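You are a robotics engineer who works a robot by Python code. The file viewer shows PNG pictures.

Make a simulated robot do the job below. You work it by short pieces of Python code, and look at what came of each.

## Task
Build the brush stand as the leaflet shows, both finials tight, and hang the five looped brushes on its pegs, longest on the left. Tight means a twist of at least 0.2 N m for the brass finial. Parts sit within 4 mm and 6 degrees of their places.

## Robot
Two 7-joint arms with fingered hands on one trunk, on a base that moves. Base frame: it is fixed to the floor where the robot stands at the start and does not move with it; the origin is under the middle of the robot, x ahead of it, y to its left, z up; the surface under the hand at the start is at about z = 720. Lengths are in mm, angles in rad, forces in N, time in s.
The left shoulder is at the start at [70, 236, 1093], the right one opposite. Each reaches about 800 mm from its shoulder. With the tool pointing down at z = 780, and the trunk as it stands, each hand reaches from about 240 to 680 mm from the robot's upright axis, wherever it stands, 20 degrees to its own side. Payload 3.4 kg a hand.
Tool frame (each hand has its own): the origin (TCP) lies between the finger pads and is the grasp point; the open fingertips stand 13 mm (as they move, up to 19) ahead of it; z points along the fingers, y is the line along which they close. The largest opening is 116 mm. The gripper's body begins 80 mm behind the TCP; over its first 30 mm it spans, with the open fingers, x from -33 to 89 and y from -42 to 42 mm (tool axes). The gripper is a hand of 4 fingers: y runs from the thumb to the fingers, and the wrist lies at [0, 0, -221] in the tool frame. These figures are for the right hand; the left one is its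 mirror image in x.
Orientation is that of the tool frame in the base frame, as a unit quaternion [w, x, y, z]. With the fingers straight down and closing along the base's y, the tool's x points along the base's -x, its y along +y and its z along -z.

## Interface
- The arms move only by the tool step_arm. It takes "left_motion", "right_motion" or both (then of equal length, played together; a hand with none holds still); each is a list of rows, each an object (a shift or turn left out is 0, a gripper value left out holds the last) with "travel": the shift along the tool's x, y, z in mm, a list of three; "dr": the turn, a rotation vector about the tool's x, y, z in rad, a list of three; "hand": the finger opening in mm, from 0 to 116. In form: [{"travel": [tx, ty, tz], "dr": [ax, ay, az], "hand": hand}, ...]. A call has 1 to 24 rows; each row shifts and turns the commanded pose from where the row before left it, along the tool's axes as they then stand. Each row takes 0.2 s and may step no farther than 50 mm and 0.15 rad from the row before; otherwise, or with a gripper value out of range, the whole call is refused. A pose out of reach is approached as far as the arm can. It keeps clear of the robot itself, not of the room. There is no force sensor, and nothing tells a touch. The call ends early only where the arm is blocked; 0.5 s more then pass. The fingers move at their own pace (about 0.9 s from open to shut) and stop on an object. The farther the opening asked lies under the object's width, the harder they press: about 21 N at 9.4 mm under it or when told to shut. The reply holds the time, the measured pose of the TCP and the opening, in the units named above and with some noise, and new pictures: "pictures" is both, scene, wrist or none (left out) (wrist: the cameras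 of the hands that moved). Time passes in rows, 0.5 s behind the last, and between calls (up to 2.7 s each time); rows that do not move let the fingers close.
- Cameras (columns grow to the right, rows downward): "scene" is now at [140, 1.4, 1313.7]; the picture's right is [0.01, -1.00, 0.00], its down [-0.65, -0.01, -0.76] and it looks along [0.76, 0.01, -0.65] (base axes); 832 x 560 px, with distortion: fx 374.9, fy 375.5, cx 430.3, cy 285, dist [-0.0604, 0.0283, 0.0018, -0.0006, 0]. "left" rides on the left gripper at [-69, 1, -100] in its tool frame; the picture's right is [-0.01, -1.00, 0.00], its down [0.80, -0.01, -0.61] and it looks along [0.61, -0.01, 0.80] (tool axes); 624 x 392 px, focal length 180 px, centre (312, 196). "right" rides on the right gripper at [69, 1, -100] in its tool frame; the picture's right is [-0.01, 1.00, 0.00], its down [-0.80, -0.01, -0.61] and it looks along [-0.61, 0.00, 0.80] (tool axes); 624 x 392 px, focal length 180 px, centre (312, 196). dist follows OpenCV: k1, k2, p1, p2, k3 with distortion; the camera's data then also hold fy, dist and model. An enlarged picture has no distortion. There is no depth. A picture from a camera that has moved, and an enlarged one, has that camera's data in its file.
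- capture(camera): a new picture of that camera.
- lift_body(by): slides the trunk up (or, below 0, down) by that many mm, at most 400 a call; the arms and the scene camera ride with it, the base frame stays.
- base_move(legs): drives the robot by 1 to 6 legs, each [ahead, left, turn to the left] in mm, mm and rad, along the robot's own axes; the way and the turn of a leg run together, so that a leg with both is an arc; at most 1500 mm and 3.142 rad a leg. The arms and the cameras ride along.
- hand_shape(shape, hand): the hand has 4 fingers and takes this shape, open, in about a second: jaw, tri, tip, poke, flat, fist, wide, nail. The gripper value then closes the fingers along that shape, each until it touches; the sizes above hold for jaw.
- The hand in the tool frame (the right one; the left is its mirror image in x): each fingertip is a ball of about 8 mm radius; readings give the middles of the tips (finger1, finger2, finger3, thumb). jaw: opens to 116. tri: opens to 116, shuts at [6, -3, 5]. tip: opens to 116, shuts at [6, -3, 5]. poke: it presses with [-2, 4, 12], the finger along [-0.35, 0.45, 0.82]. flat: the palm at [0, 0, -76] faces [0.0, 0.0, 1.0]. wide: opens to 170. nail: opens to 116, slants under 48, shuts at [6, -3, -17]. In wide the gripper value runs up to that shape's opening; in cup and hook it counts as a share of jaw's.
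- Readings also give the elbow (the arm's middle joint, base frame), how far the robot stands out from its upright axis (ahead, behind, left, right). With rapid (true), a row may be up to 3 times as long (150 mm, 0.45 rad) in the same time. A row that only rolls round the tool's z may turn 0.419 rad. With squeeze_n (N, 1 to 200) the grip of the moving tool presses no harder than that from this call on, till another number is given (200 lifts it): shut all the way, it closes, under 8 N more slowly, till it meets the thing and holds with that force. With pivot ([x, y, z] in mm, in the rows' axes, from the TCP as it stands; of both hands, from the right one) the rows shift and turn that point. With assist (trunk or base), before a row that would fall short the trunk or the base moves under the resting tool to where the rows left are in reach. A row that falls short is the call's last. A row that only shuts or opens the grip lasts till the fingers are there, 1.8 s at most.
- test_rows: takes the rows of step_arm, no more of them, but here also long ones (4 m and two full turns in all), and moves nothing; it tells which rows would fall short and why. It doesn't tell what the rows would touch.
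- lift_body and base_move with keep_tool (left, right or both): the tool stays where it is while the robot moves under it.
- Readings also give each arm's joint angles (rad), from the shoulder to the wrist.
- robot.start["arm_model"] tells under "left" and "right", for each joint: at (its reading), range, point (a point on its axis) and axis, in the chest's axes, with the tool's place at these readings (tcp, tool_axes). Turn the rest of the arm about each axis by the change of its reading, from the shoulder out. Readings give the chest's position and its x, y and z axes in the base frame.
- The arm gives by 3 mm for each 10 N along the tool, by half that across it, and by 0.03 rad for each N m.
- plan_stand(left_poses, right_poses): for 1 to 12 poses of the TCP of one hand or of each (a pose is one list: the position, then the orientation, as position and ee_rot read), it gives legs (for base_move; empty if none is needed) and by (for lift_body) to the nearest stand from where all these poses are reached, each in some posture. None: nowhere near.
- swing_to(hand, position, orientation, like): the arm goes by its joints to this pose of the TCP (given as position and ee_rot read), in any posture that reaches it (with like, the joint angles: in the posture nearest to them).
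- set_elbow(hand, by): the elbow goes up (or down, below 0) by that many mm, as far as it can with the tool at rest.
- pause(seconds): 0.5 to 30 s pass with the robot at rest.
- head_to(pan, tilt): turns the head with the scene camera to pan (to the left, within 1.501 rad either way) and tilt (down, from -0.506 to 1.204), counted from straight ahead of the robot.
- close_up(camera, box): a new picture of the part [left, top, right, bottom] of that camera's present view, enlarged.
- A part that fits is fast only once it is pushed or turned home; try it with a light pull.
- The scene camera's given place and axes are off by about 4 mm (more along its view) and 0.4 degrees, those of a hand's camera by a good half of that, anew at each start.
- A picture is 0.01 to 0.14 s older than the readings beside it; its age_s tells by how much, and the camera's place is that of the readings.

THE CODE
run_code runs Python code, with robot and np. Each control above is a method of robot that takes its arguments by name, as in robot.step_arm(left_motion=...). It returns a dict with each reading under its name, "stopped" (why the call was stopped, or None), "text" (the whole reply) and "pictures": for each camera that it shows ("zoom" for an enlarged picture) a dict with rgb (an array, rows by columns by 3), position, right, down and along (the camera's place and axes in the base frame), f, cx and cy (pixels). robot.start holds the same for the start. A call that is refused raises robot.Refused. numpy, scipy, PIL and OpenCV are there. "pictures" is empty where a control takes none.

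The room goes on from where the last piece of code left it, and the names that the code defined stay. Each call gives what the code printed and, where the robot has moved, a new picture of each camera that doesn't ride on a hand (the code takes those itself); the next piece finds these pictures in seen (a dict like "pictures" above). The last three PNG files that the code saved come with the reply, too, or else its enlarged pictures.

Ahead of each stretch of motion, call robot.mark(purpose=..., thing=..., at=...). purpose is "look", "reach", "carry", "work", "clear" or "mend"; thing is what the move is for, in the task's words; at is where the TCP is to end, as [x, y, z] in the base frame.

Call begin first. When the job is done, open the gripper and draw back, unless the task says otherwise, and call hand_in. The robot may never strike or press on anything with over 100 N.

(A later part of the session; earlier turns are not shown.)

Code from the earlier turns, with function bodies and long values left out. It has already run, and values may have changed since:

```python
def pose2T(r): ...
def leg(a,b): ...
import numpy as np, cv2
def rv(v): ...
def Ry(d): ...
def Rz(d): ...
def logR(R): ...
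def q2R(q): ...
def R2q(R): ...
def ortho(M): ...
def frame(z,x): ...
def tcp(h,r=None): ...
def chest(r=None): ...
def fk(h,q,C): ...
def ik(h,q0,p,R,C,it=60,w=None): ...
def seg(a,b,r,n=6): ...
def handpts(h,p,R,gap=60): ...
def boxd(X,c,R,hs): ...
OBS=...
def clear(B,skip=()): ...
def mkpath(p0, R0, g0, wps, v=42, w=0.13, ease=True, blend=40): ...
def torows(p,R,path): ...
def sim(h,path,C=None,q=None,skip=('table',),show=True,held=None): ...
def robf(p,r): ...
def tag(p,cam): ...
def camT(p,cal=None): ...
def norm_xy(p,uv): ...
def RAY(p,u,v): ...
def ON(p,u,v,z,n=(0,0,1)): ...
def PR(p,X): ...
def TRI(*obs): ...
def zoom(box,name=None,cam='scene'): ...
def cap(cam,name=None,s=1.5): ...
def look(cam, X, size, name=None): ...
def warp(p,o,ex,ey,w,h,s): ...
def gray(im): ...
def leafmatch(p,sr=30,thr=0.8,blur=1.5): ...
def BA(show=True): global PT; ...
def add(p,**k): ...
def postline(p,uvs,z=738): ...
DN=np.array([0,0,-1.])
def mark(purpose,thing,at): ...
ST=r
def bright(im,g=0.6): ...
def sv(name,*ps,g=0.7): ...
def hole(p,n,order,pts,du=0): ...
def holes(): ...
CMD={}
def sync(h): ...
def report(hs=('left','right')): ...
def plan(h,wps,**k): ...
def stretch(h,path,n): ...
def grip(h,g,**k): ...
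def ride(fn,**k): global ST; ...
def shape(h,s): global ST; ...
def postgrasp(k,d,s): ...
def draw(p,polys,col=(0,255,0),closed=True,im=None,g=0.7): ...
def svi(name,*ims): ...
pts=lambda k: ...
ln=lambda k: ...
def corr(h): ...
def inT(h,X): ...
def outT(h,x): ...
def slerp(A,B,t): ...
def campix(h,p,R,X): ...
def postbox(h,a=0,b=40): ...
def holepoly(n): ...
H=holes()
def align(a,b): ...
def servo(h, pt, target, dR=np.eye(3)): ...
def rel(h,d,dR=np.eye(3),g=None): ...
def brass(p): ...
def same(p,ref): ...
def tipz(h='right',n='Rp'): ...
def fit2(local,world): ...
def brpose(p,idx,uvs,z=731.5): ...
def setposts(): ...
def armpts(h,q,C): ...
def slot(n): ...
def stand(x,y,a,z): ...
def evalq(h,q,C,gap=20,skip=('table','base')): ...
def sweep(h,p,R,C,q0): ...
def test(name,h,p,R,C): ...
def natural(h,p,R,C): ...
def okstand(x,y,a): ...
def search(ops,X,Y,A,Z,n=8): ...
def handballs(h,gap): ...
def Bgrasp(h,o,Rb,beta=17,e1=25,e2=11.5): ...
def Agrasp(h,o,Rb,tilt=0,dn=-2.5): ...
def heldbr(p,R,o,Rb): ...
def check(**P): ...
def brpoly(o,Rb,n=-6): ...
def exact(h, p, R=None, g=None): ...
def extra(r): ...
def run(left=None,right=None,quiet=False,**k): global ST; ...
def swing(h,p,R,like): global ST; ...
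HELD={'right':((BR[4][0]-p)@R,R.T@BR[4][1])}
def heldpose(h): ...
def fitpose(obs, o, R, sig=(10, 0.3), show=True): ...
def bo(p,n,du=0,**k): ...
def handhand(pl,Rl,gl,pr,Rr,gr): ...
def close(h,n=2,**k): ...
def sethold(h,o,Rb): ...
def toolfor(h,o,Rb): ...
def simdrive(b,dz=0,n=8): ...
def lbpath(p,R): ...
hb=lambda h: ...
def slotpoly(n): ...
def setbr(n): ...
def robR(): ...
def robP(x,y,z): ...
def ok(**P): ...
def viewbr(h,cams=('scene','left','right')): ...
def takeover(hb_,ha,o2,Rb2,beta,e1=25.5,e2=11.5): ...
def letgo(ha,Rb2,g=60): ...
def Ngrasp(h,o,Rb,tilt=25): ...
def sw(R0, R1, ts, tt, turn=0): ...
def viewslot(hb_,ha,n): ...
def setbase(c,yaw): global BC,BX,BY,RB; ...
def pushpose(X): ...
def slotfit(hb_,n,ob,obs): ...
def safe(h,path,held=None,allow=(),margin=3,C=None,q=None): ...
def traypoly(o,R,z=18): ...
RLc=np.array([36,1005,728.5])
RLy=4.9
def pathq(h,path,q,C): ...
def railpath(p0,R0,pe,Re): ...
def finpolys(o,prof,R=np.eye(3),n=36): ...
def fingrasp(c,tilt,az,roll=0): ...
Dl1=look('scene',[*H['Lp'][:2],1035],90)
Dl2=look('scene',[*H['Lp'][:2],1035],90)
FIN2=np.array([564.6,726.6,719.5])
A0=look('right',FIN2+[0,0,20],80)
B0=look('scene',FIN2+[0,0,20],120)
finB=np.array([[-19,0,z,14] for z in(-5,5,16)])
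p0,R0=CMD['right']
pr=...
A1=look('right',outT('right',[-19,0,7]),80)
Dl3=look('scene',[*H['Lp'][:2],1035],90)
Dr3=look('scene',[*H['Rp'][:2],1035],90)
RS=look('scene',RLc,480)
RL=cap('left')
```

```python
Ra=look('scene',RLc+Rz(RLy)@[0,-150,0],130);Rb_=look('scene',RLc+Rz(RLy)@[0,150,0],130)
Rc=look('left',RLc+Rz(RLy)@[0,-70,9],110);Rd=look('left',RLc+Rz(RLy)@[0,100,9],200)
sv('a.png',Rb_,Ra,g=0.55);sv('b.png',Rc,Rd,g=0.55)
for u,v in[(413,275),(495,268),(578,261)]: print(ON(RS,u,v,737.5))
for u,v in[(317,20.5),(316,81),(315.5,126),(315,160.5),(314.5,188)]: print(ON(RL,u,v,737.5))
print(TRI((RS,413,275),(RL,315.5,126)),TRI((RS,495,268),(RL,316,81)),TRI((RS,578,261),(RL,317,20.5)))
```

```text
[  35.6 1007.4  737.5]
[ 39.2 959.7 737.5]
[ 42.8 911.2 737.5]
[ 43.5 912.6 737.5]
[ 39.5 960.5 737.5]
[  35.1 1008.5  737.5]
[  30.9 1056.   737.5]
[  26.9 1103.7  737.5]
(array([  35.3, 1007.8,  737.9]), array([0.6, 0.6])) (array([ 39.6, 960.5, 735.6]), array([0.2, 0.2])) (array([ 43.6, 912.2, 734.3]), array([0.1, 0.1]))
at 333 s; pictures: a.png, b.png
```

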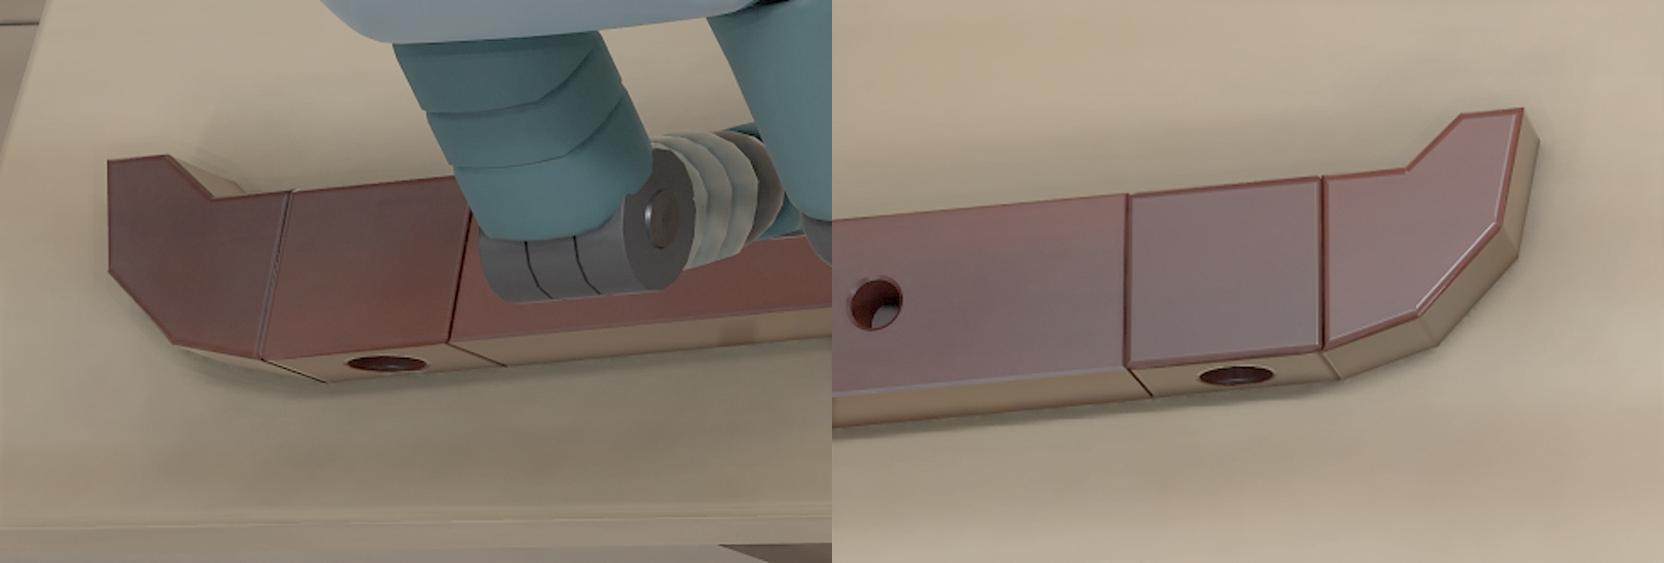

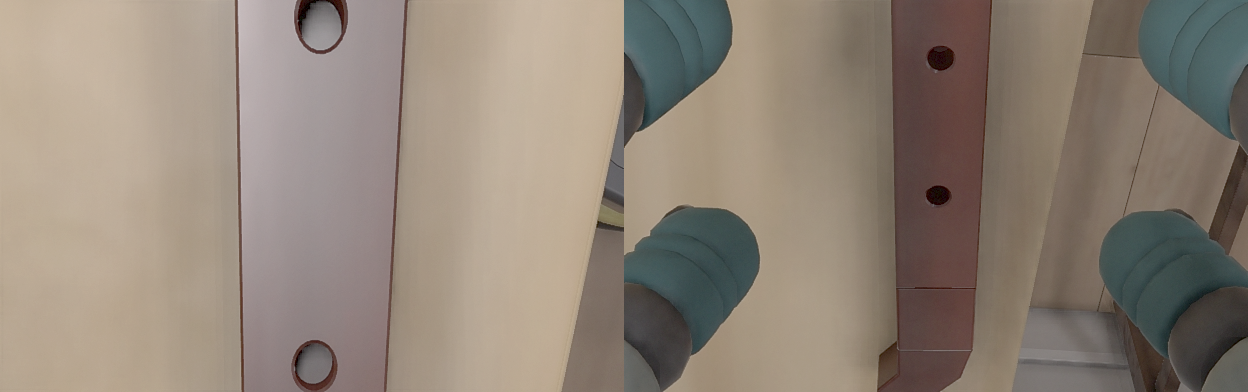

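```python
M=Rz(4.9);c0=np.array([35.2,1008,737.5])
f=lambda p,u,v,z=737.5:np.round((ON(p,u,v,z)-c0)@M,1).tolist()
print('Rc edges',f(Rc,235,2),f(Rc,408,2),f(Rc,243,390),f(Rc,388,390),'hole',f(Rc,292,366),f(Rc,337,366),f(Rc,314,340),f(Rc,321,22))
print('Rd',[f(Rd,u-624,v) for u,v in[(898,288),(976,288),(898,350),(971,350),(940,58),(938,195)]])
print('Ra',[f(Ra,u-832,v) for u,v in[(1129,193),(1127,368),(1322,176),(1323,351),(1523,108),(1463,114),(1408,168),(1501,223),(876,303)]])
print('Ra bottom',f(Ra,1152-832,398,719.5),f(Ra,1339-832,379,719.5),'hole',f(Ra,1236-832,375,728.5),f(Ra,1198-832,378,728.5),f(Ra,1275-832,372,728.5))
print('Rb',[f(Rb_,u,v) for u,v in[(293,190),(263,359),(448,343),(107,160)]],'hole',f(Rb_,387,363,728.5),'bottom',f(Rb_,327,382,719.5))
print('tips',TRI((Dl3,385,132),(Dl1,375,168),(Dl2,416,160)),[ON(Dr3,1274-832,150,z) for z in(1052,1054,1056)])
print('sh',TRI((Dl3,370,484),(Dl1,372,460),(Dl2,331,456)),TRI((Dl3,521,486),(Dl1,528,461),(Dl2,490,458)),TRI((Dl3,535,384),(Dl1,546,338),(Dl2,490,331)))
```

```text
Rc edges [13.6, -97.4, 0.0] [-14.4, -97.6, 0.0] [13.5, -43.8, 0.0] [-14.6, -43.9, 0.0] hole [4.0, -47.7, 0.0] [-4.6, -47.8, 0.0] [-0.1, -51.9, 0.0] [-0.4, -95.2, 0.0]
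Rd [[13.4, 136.2, 0.0], [-13.8, 136.1, 0.0], [13.8, 166.4, 0.0], [-13.1, 166.3, 0.0], [0.1, 48.5, 0.0], [0.0, 96.6, 0.0]]
Ra [[13.6, -135.8, 0.0], [-14.1, -135.8, 0.0], [13.3, -166.0, 0.0], [-14.4, -165.9, 0.0], [21.3, -197.7, 0.0], [21.2, -188.3, 0.0], [13.3, -179.5, 0.0], [3.1, -193.8, 0.0], [-0.1, -96.8, 0.0]]
Ra bottom [-14.5, -135.8, -18.0] [-14.4, -165.2, -18.0] hole [-14.5, -150.7, -9.0] [-14.4, -144.8, -9.0] [-14.6, -156.8, -9.0]
Rb [[14.5, 164.8, 0.0], [-13.2, 164.5, 0.0], [-13.5, 134.9, 0.0], [22.7, 196.6, 0.0]] hole [-13.5, 149.6, -9.0] bottom [-13.4, 164.4, -18.0]
tips (array([ 455.3,  839.7, 1051.8]), array([0.1, 0.1, 0.1])) [array([ 447.5,  539.7, 1052. ]), array([ 444.7,  540.4, 1054. ]), array([ 441.9,  541.1, 1056. ])]
sh (array([ 445.9,  848.8, 1012.8]), array([0. , 0.1, 0.1])) (array([ 445.8,  830.9, 1012.3]), array([0.2, 0.2, 0.1])) (array([ 463.1,  830.5, 1012.9]), array([0.2, 0.1, 0.1]))
at 333 s; pictures: none, as the robot has not moved
```

```python
F4=look('left',[121,963,740],70);F5=look('scene',[121,963,740],100)
PGs=[look('left',[198,y,750],70) for y in(903+8,945,987)];PG5=look('scene',[198,987,750],260)
RLy=5.05;RLc=np.array([35.1,1008,728.5]);Mr=Rz(RLy)
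RLR=np.c_[DN,Mr[:,1],Mr[:,0]]
OBS['rail']=(RLc,Mr,[14,197,9])
Rpick=frame(rv(Mr[:,1]*np.radians(3))@DN,Mr[:,1]);print(Rpick[:,2])
pk=RLc+[0,0,2.2]-Rpick[:,2]*5
pb=plan('left',[(pk-Rpick[:,2]*50+[-1,-1,0],Rpick,46),(pk+[-1,-1,0],Rpick,46)])
safe('left',pb,allow=('hand-table','hand-rail'));ok(left=pb)
mark('reach','rail',pk);run(left=pb)
pm,Rm=tcp('left');print((RLc-pm)@Rm)
sv('a.png',cap('left'),look('scene',RLc,200));sv('b.png',F4,F5);sv('c.png',*PGs[:2])
```

```text
[-0.1 -0.  -1. ]
left 5 rows; ik err 0.0 q [0.4, 1.11, -1.3, 1.74, 0.9, -0.95, 0.88] q2max 1.38 elbow [-126.1 1162.2 1155.7] {'hand-table': (1, 4), 'hand-fin1': (14, 4), 'hand-rail': (7, 4)}
left at [  35.2 1008.2  736.2] off cmd [0.8 1.2 0.5] mrad [-0.2 -0.5  1.3] gap 46.0 q [0.39, 1.11, -1.28, 1.75, 0.9, -0.96, 0.88] elbow [-129.7 1161.8 1156.5]
[-0.2  0.3  7.7]
at 338 s; pictures: scene, a.png, b.png, c.png
```

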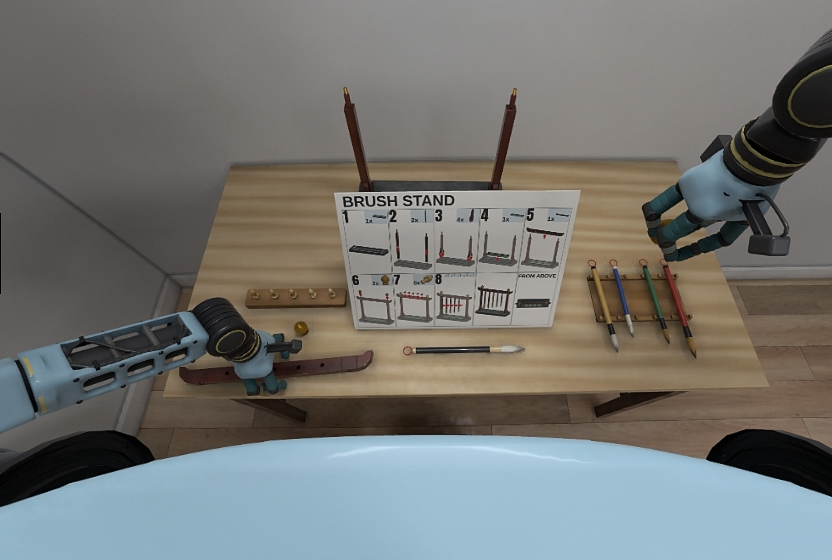

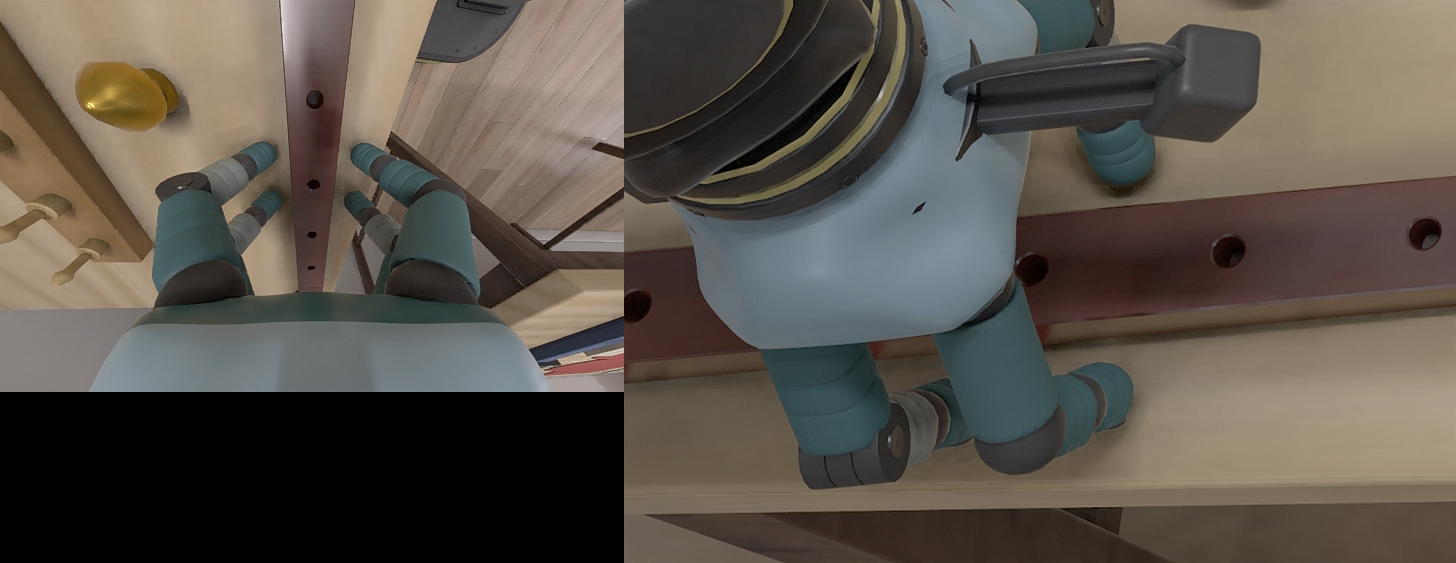

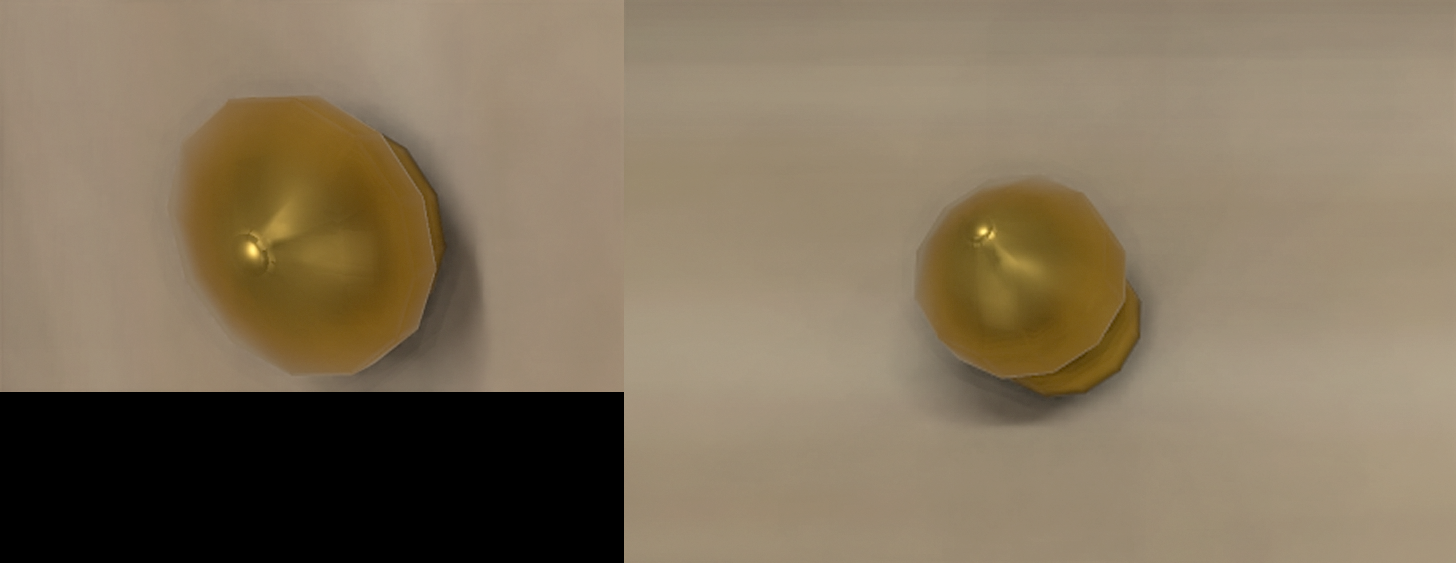

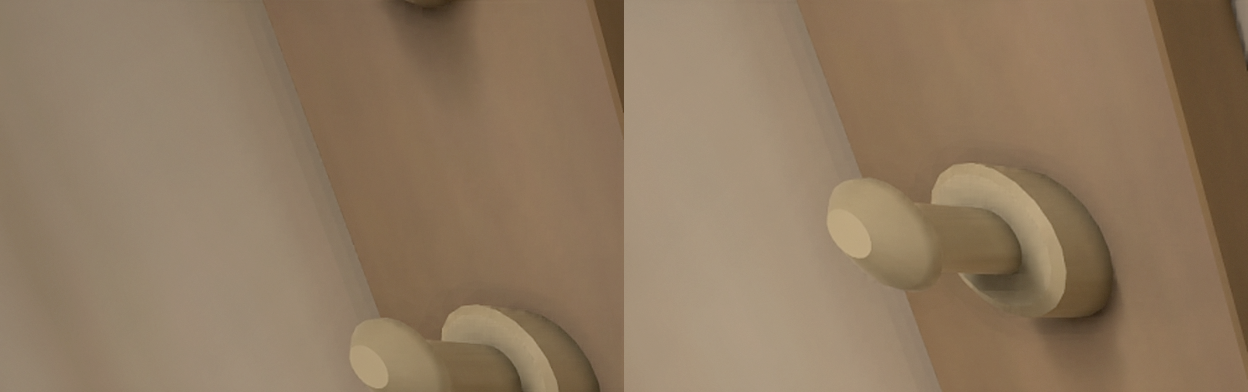

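```python
close('left');print(ST['left_fingertips'])
pm,Rm=tcp('left');sethold('left',RLc,RLR)
Lh=cap('left');Lh1=look('left',RLc+Mr@[0,-25,9],90);Lh2=look('left',RLc+Mr@[0,70,9],120)
PG6=look('left',[197,1031,750],70);F6=look('left',[121,963,740],70)
sv('a.png',Lh1,Lh2,g=0.55);sv('b.png',PG6,F6)
```

```text
left at [  36.1 1007.2  736.8] off cmd [1.8 0.2 1.1] mrad [ 5.3 -3.5 -0.8] gap 24.9 q [0.38, 1.11, -1.28, 1.76, 0.89, -0.96, 0.89] elbow [-127.2 1163.6 1153.5]
[[-18.4, 19.0, 4.3], [18.9, 18.7, 4.3], [19.2, -17.2, 4.2], [-17.5, -18.7, 4.4]]
held [ 0.9 -0.5  8.3] [[-0.01, 1.0, 0.0], [0.05, -0.0, 1.0], [1.0, 0.01, -0.05]]
at 344 s; pictures: scene, a.png, b.png
```

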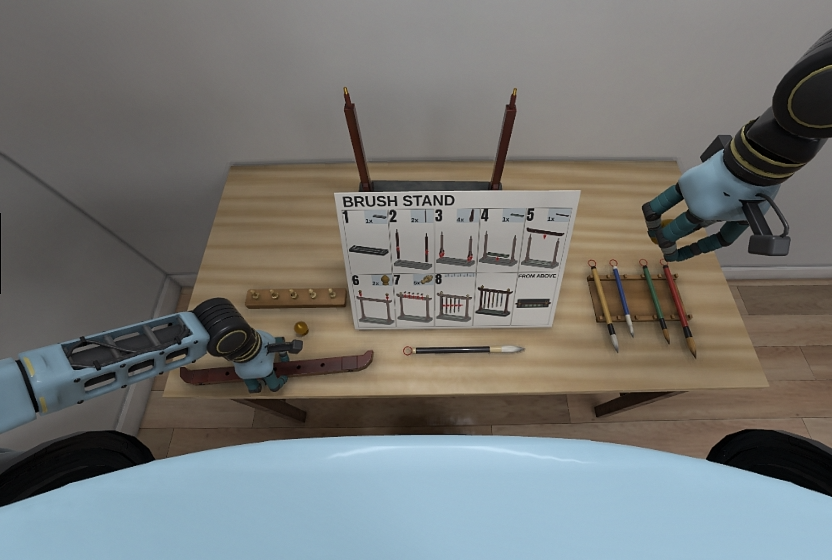

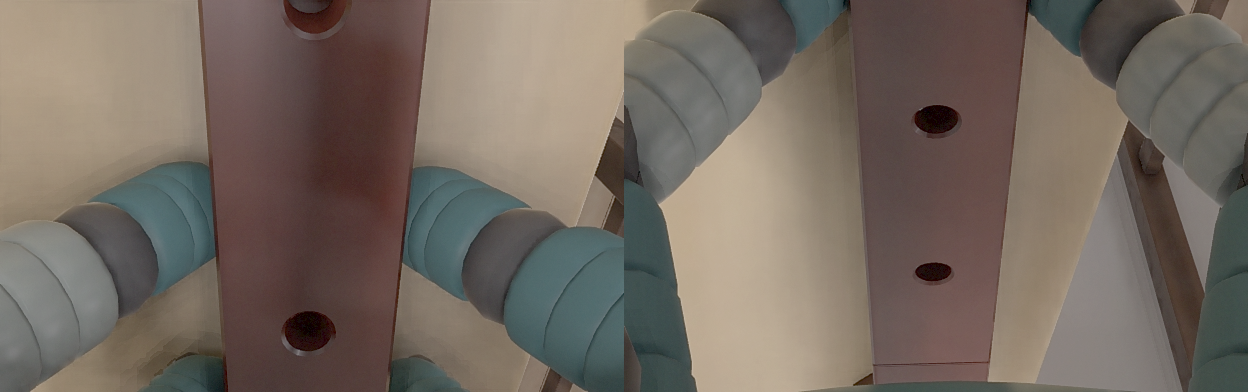

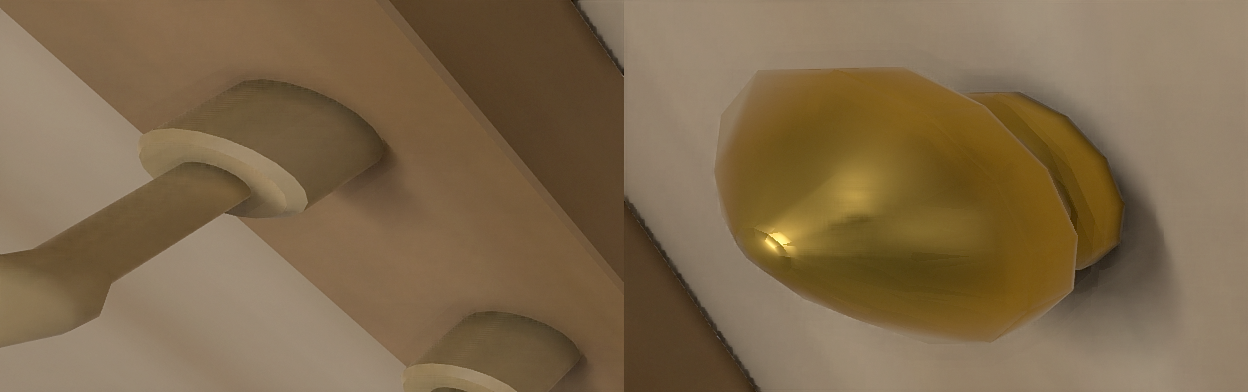

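```python
del OBS['rail']
TIP={'L':np.array([455.3,839.7,1051.9]),'R':np.array([447.7,539.7,1051.9])}
RLo=np.array([451.3,689.7,1026.7]);RLT=Rz(-1.4)
for k in'LR': OBS['tip'+k]=([*TIP[k][:2],1032],RLT,[5,5,20])
pe,Re=toolfor('left',RLo+[0,0,51],RLT)
railB=np.array([[*(HELD['left'][0]+HELD['left'][1]@[0,y,z]),10] for y in np.linspace(-188,188,30) for z in(-5,5)]+[[*(HELD['left'][0]+HELD['left'][1]@[0,y,13]),10] for y in(-190,190)])
p0,R0=CMD['left'];w=[(p0+[0,0,45],R0,0)]
for t,P in[(0.15,[90,1000,880]),(0.45,[205,930,1030]),(0.82,[340,760,1095]),(1,pe+[-25,0,14])]: w.append((np.array(P,float),slerp(R0,Re,t),0))
pl=plan('left',w+[(pe,Re,0)],v=38)
safe('left',pl,held=railB,allow=('hand-table','held-table'));ok(left=pl)
print(min(handhand(p,R,25,*CMD['right'],10) for p,R,g in pl))
mark('carry','rail onto the two posts',toolfor('left',RLo,RLT)[0])
run(left=pl[:3]);Lh3=look('left',outT('left',HELD['left'][0]+HELD['left'][1]@[-9,-25,0]),90);sv('a.png',Lh1,Lh3,g=0.55)
```

```text
left 21 rows; ik err 0.1 q [0.96, 0.11, -1.3, 1.13, -0.64, -0.96, 1.66] q2max 1.39 elbow [  35.6  930.1 1136. ] {'hand-table': (22, 0), 'held-table': (16, 0), 'held-tipR': (11, 20), 'held-tipL': (11, 20)}
232.4839718870681
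left at [  59.1 1005.2  824. ] off cmd [0.8 1.2 0.6] mrad [-1.7  1.  -3.3] gap 24.9 q [0.44, 1.31, -1.19, 2.06, 0.9, -1.05, 0.96] elbow [-140.5 1187.2 1202.2]
at 347 s; pictures: scene, a.png
```

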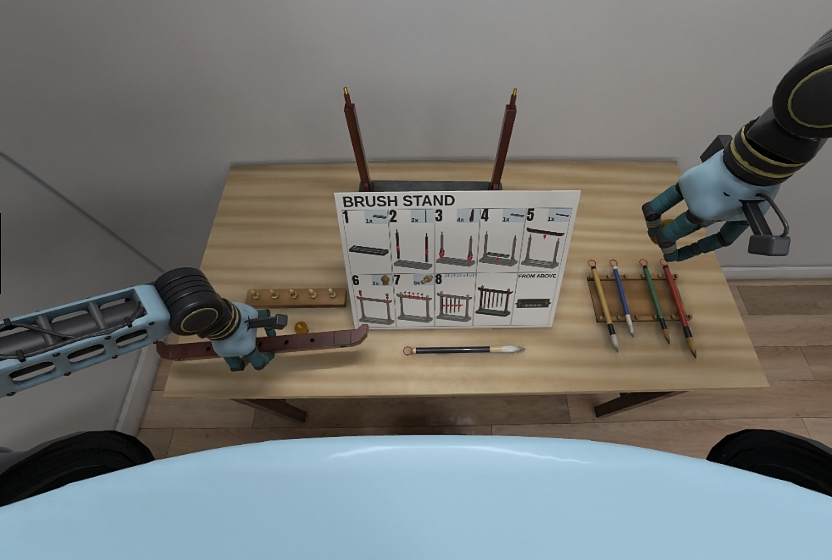

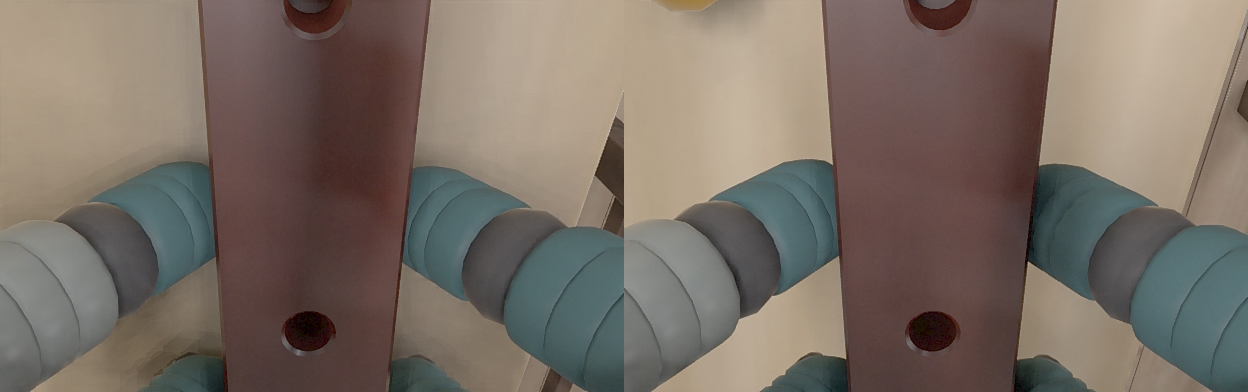

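```python
run(left=pl[3:])
def railpolys(o,R):
    P=[]
    for s in(1,-1):
        P+=[np.array([o+R@[-9,s*y,z] for y,z in[(135,14),(165,14),(165,-14),(135,-14)]]),np.array([o+R@[x,s*y,14] for y,x in[(135,9),(165,9),(165,-9),(135,-9)]])]
        P+=finpolys(o+R@[0,s*150,14],[(0,6)],R)
    return P
def tippolys(): return sum([finpolys(TIP[k],[(0,2),(-1.2,3),(-12,3),(-15,5)]) for k in'LR'],[])
def viewrail():
    global E1,E2,E3
    oh,Rh=heldpose('left');print('held-target',oh-RLo,np.degrees(logR(Rh@RLT.T)))
    zc=(oh[2]+1050)/2
    E1=look('scene',[*TIP['L'][:2],zc],110);E2=look('scene',[*TIP['R'][:2],zc],110);E3=look('left',[*TIP['L'][:2],zc],130)
    P=railpolys(oh,Rh)+tippolys()
    svi('a.png',draw(E1,P),draw(E2,P));sv('b.png',E1,E2,g=0.55);svi('c.png',draw(E3,P),bright(E3['rgb'],0.55))
viewrail()
```

```text
left at [ 442.4  689.3 1079.7] off cmd [-0.6  0.3  1.1] mrad [-3.6 -1.4 -0.7] gap 25.0 q [0.96, 0.13, -1.31, 1.18, -0.63, -0.98, 1.65] elbow [  37.  938. 1137.]
held-target [-0.6  0.3 52.1] [-0.2 -0.1 -0. ]
at 355 s; pictures: scene, a.png, b.png, c.png
```

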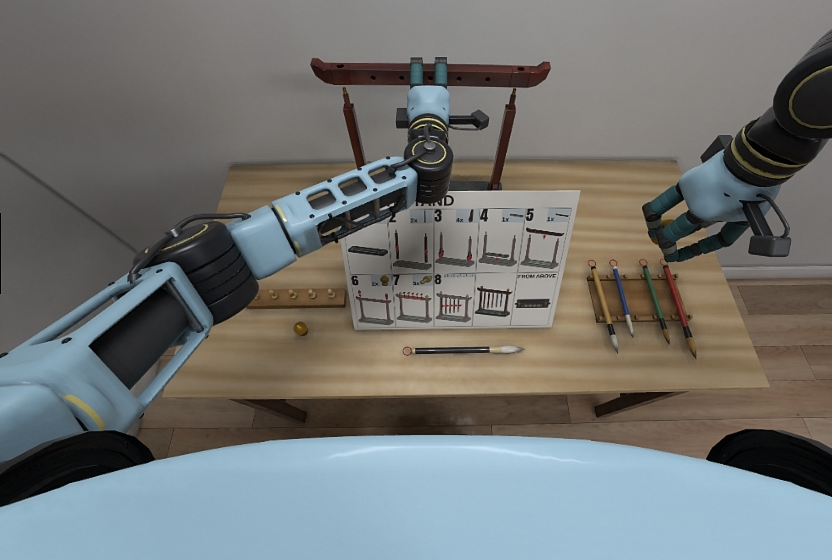

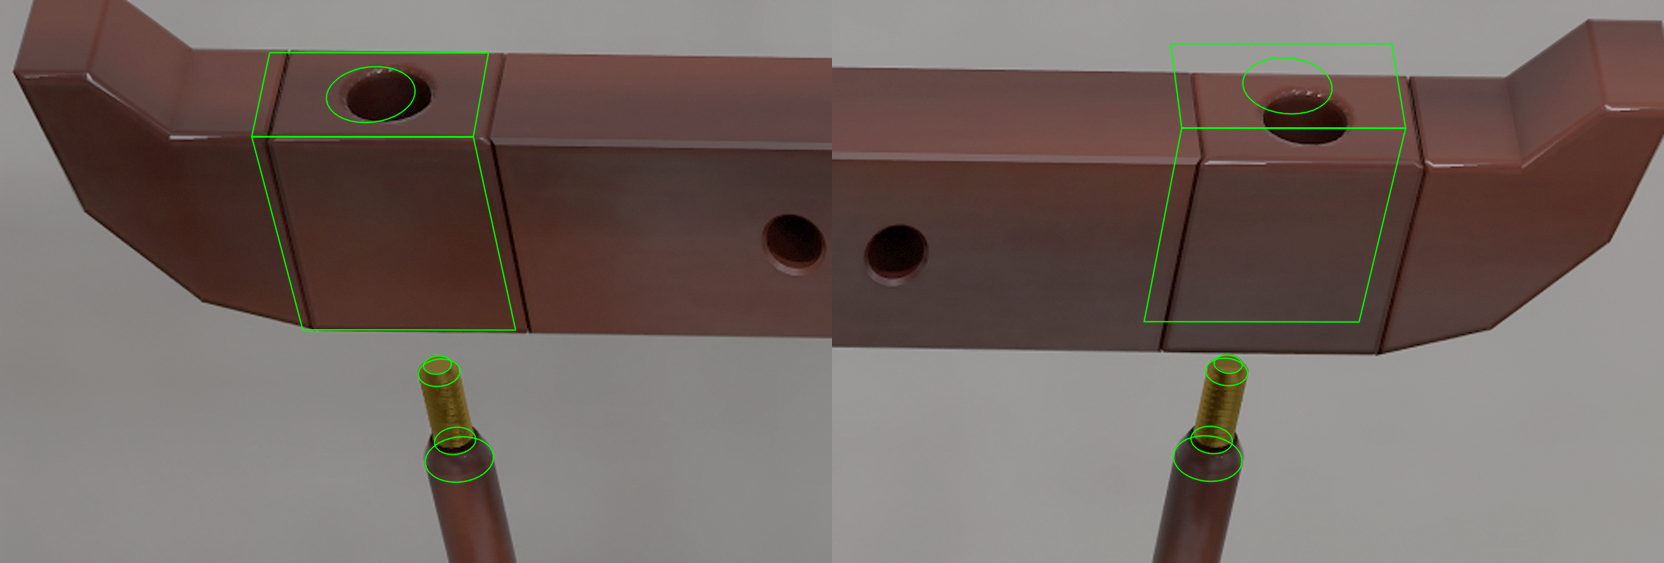

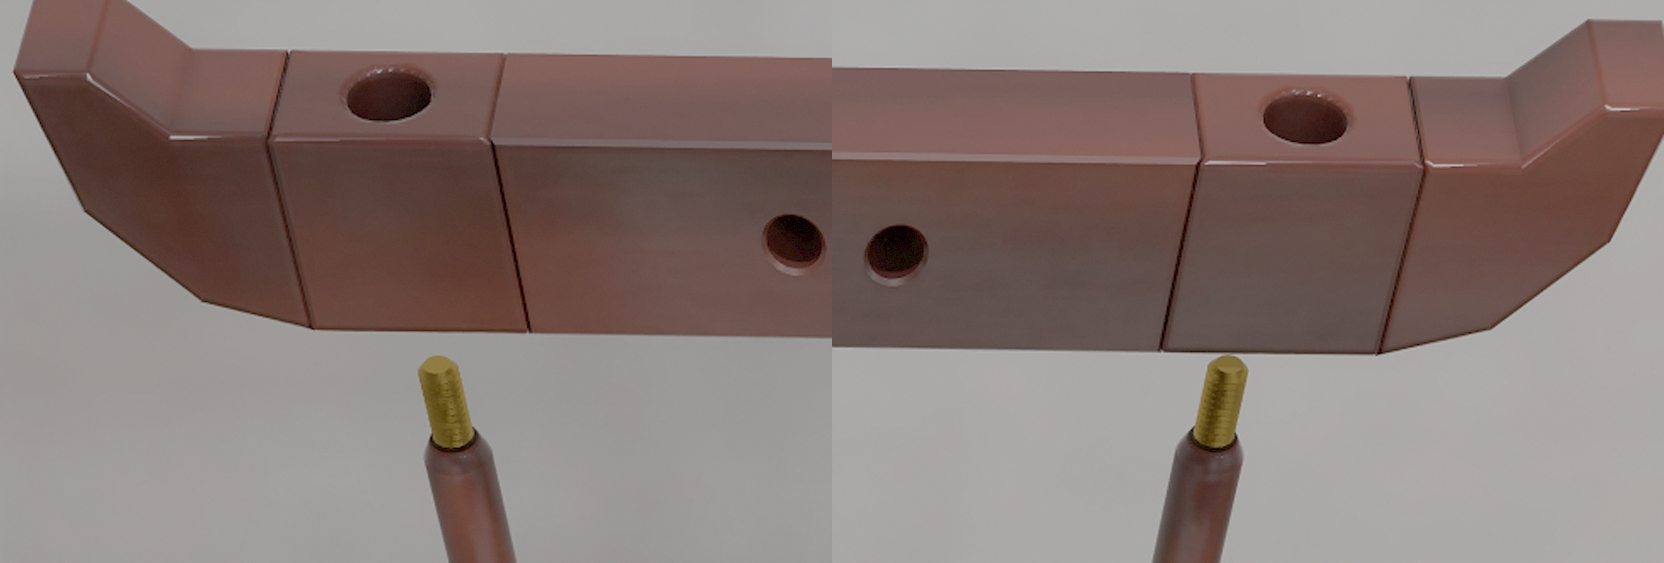

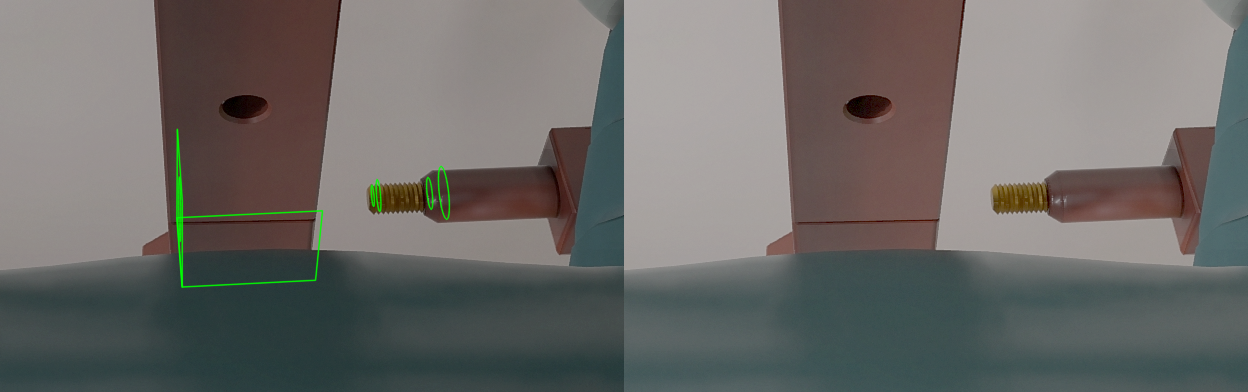

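```python
Lh4=look('left',outT('left',HELD['left'][0]+HELD['left'][1]@[-9,-25,0]),90);Lh5=look('left',outT('left',HELD['left'][0]+HELD['left'][1]@[-9,-60,0]),90);sv('a.png',Lh3,Lh4,g=0.55);sv('b.png',Lh5,cap('left'),g=0.55)
def ro(p,du,*L): return [(p,l,np.array(uv)-[du,0]) for l,uv in L]
obs=ro(E1,0,([-9,165,14],(270,137)),([-9,135,14],(491,141)),([-9,165,-14],(312,328)),([-9,135,-14],(529,333)),([9,165,14],(289,50)),([9,135,14],(505,53)),([-9,96,0],(794,244)))
obs+=ro(E2,832,([-9,-135,14],(1199,161)),([-9,-165,14],(1423,165)),([-9,-135,-14],(1162,352)),([-9,-165,-14],(1379,354)),([9,-135,14],(1194,73)),([9,-165,14],(1409,76)),([-9,-96,0],(896,256)))
oh,Rh=heldpose('left')
o4,R4=fitpose(obs,oh,Rh,sig=(3,0.05))
print(o4-RLo,np.degrees(logR(R4@RLT.T)),[o4+R4@[0,s*150,-14]-TIP[k] for s,k in((1,'L'),(-1,'R'))])
```

```text
shift [-2.8 -2.6 -0.5] turn deg [ 0.5 -0.9 -0.6] errs [0.3 0.1 0.7 0.3 0.4 0.2 0.2 0.3 0.2 0.2 0.5 0.4 0.5 0.3]
[-3.4 -2.2 51.6] [ 0.3 -1.  -0.6] [array([-1.9, -2.3, 13.1]), array([-4.8, -2.1, 11.6])]
at 358 s; pictures: a.png, b.png
```

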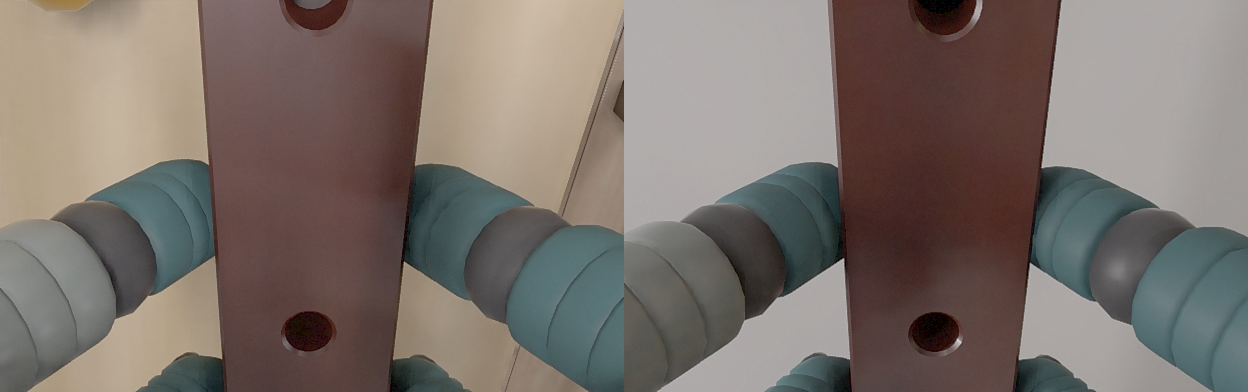

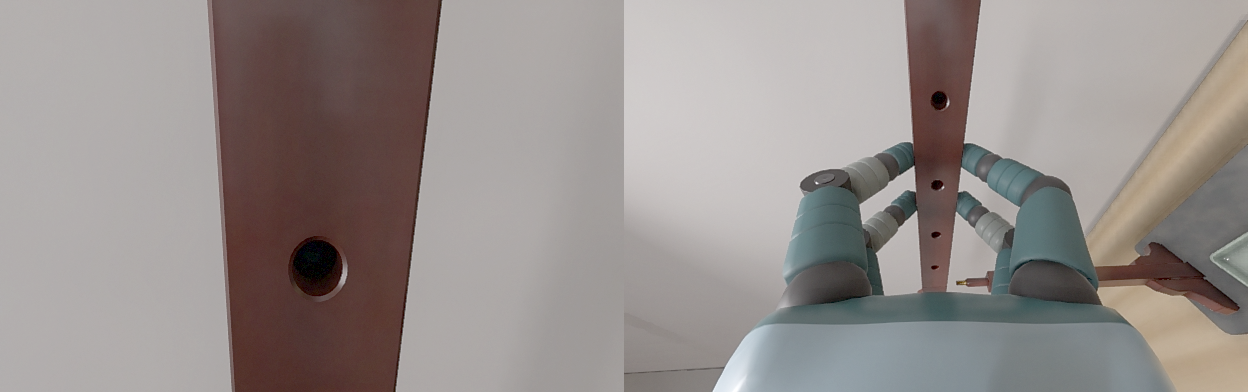

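```python
o4=RLo+[-3.1,-2.2,51.4];R4=rv(np.radians([0.45,-0.7,-0.35]))@RLT
sethold('left',o4,R4)
pn,Rn=servo('left',o4,RLo+[0,0,42.5],RLT@R4.T)
run(left=[(pn,Rn,0)]);viewrail()
```

```text
held [-1.7 -1.3  5.9] [[-0.01, 1.0, -0.01], [0.06, 0.01, 1.0], [1.0, 0.01, -0.06]]
left at [ 447.2  690.9 1071.2] off cmd [ 1.1 -0.3  1.4] mrad [-3.9 -5.8  1. ] gap 25.0 q [0.95, 0.11, -1.31, 1.14, -0.64, -0.97, 1.68] elbow [  33.4  933.5 1131.7]
held-target [ 1.7 -0.6 42.9] [-0.  -0.3  0.1]
at 361 s; pictures: scene, a.png, b.png, c.png
```

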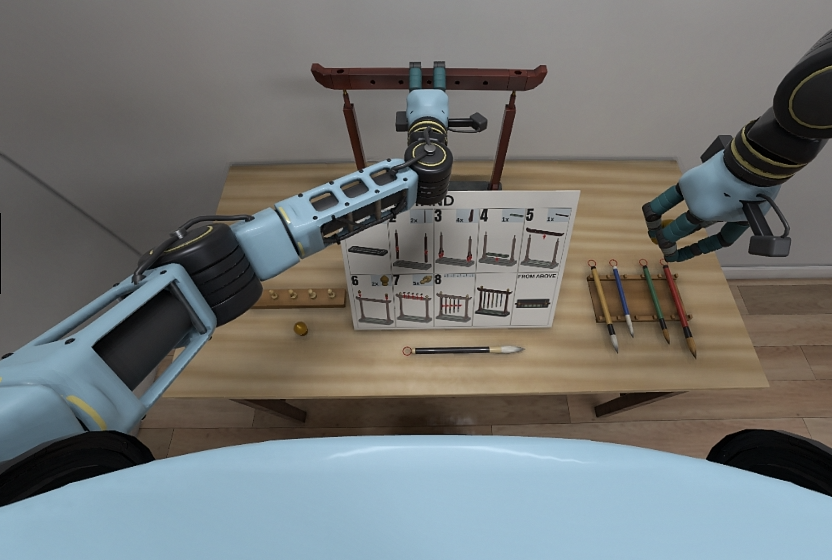

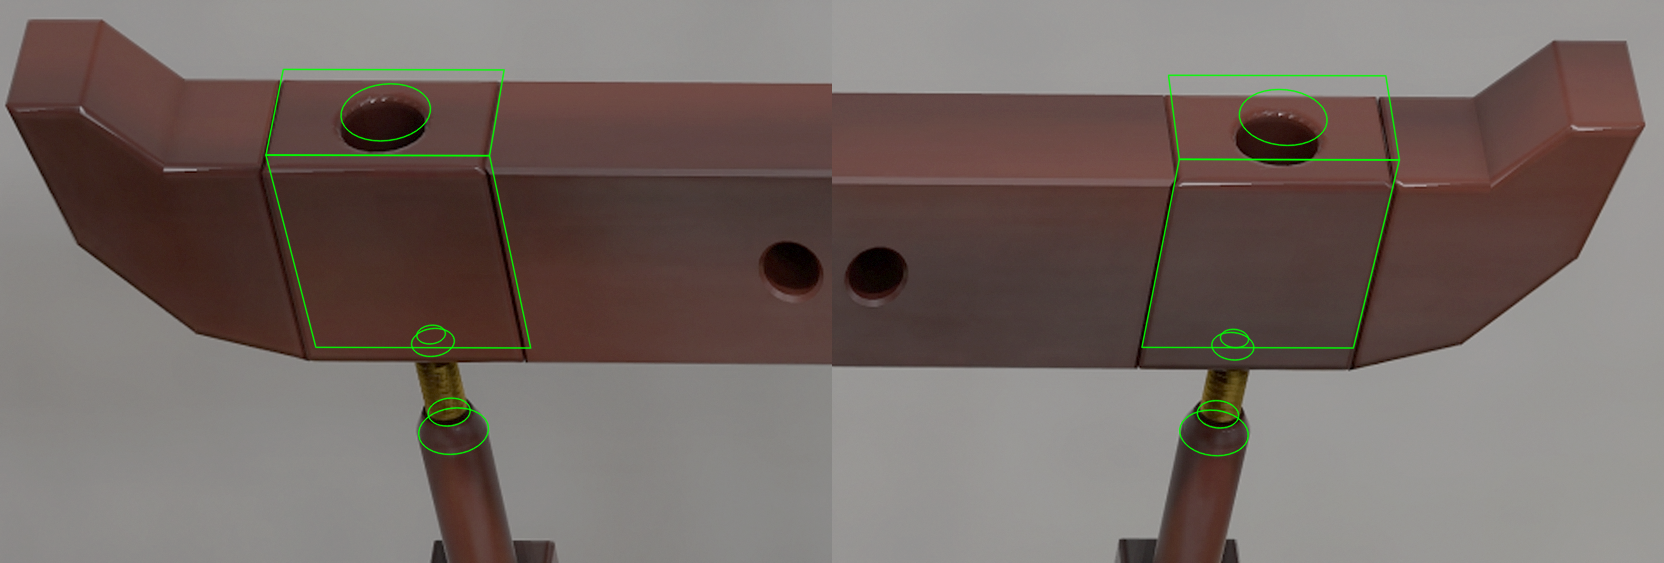

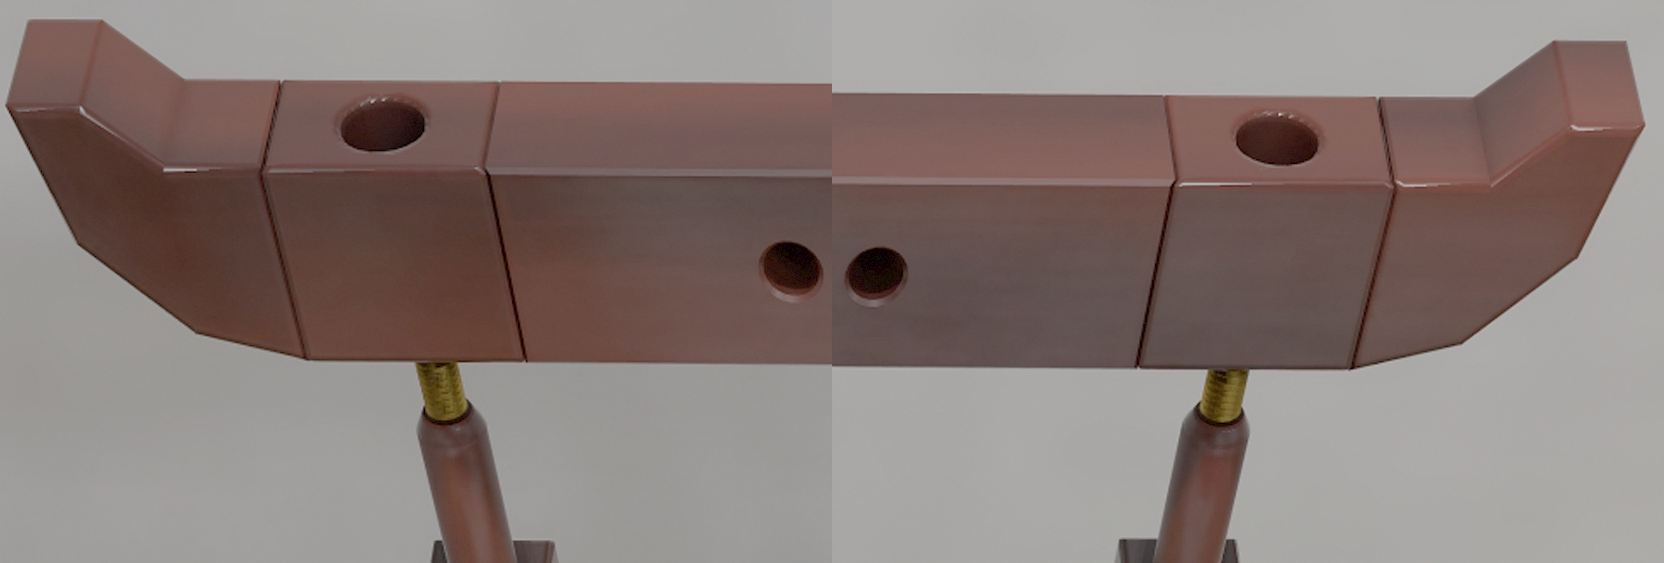

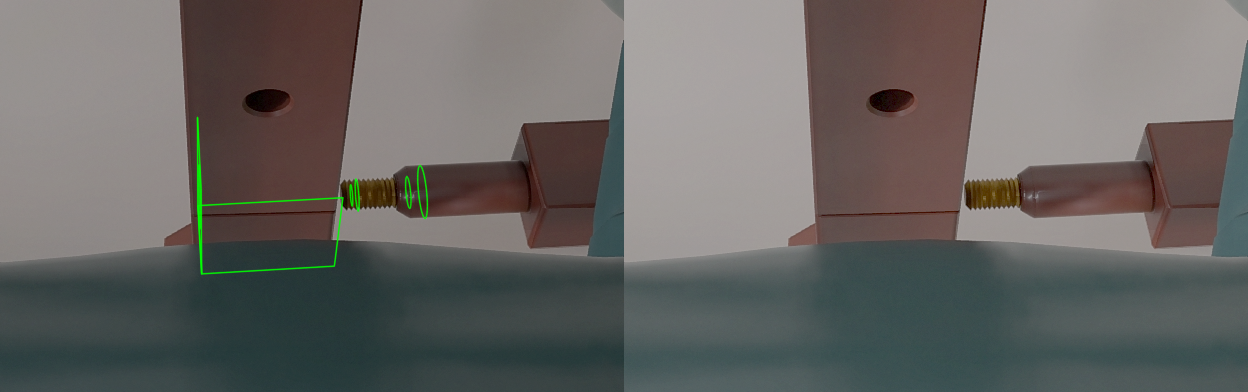

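```python
o4=RLo+[-1.5,-0.1,42];R4=rv(np.radians([0.15,-0.4,-0.15]))@RLT
sethold('left',o4,R4)
pn,Rn=servo('left',o4,RLo+[0,0,41],RLT@R4.T)
run(left=[(pn,Rn,0),(pn-[0,0,5],Rn,0),(pn-[0,0,10],Rn,0)]);viewrail()
```

```text
held [-1.2 -2.4  2.8] [[-0.01, 1.0, -0.01], [0.06, 0.01, 1.0], [1.0, 0.01, -0.06]]
left at [ 448.4  691.6 1060.7] off cmd [0.8 0.3 1.9] mrad [ 0.3 -0.1 -0. ] gap 24.9 q [0.94, 0.1, -1.31, 1.1, -0.65, -0.95, 1.69] elbow [  36.4  928.2 1131.9]
held-target [-0.3  0.6 31.5] [ 0.2  0.3 -0.1]
at 365 s; pictures: scene, a.png, b.png, c.png
```

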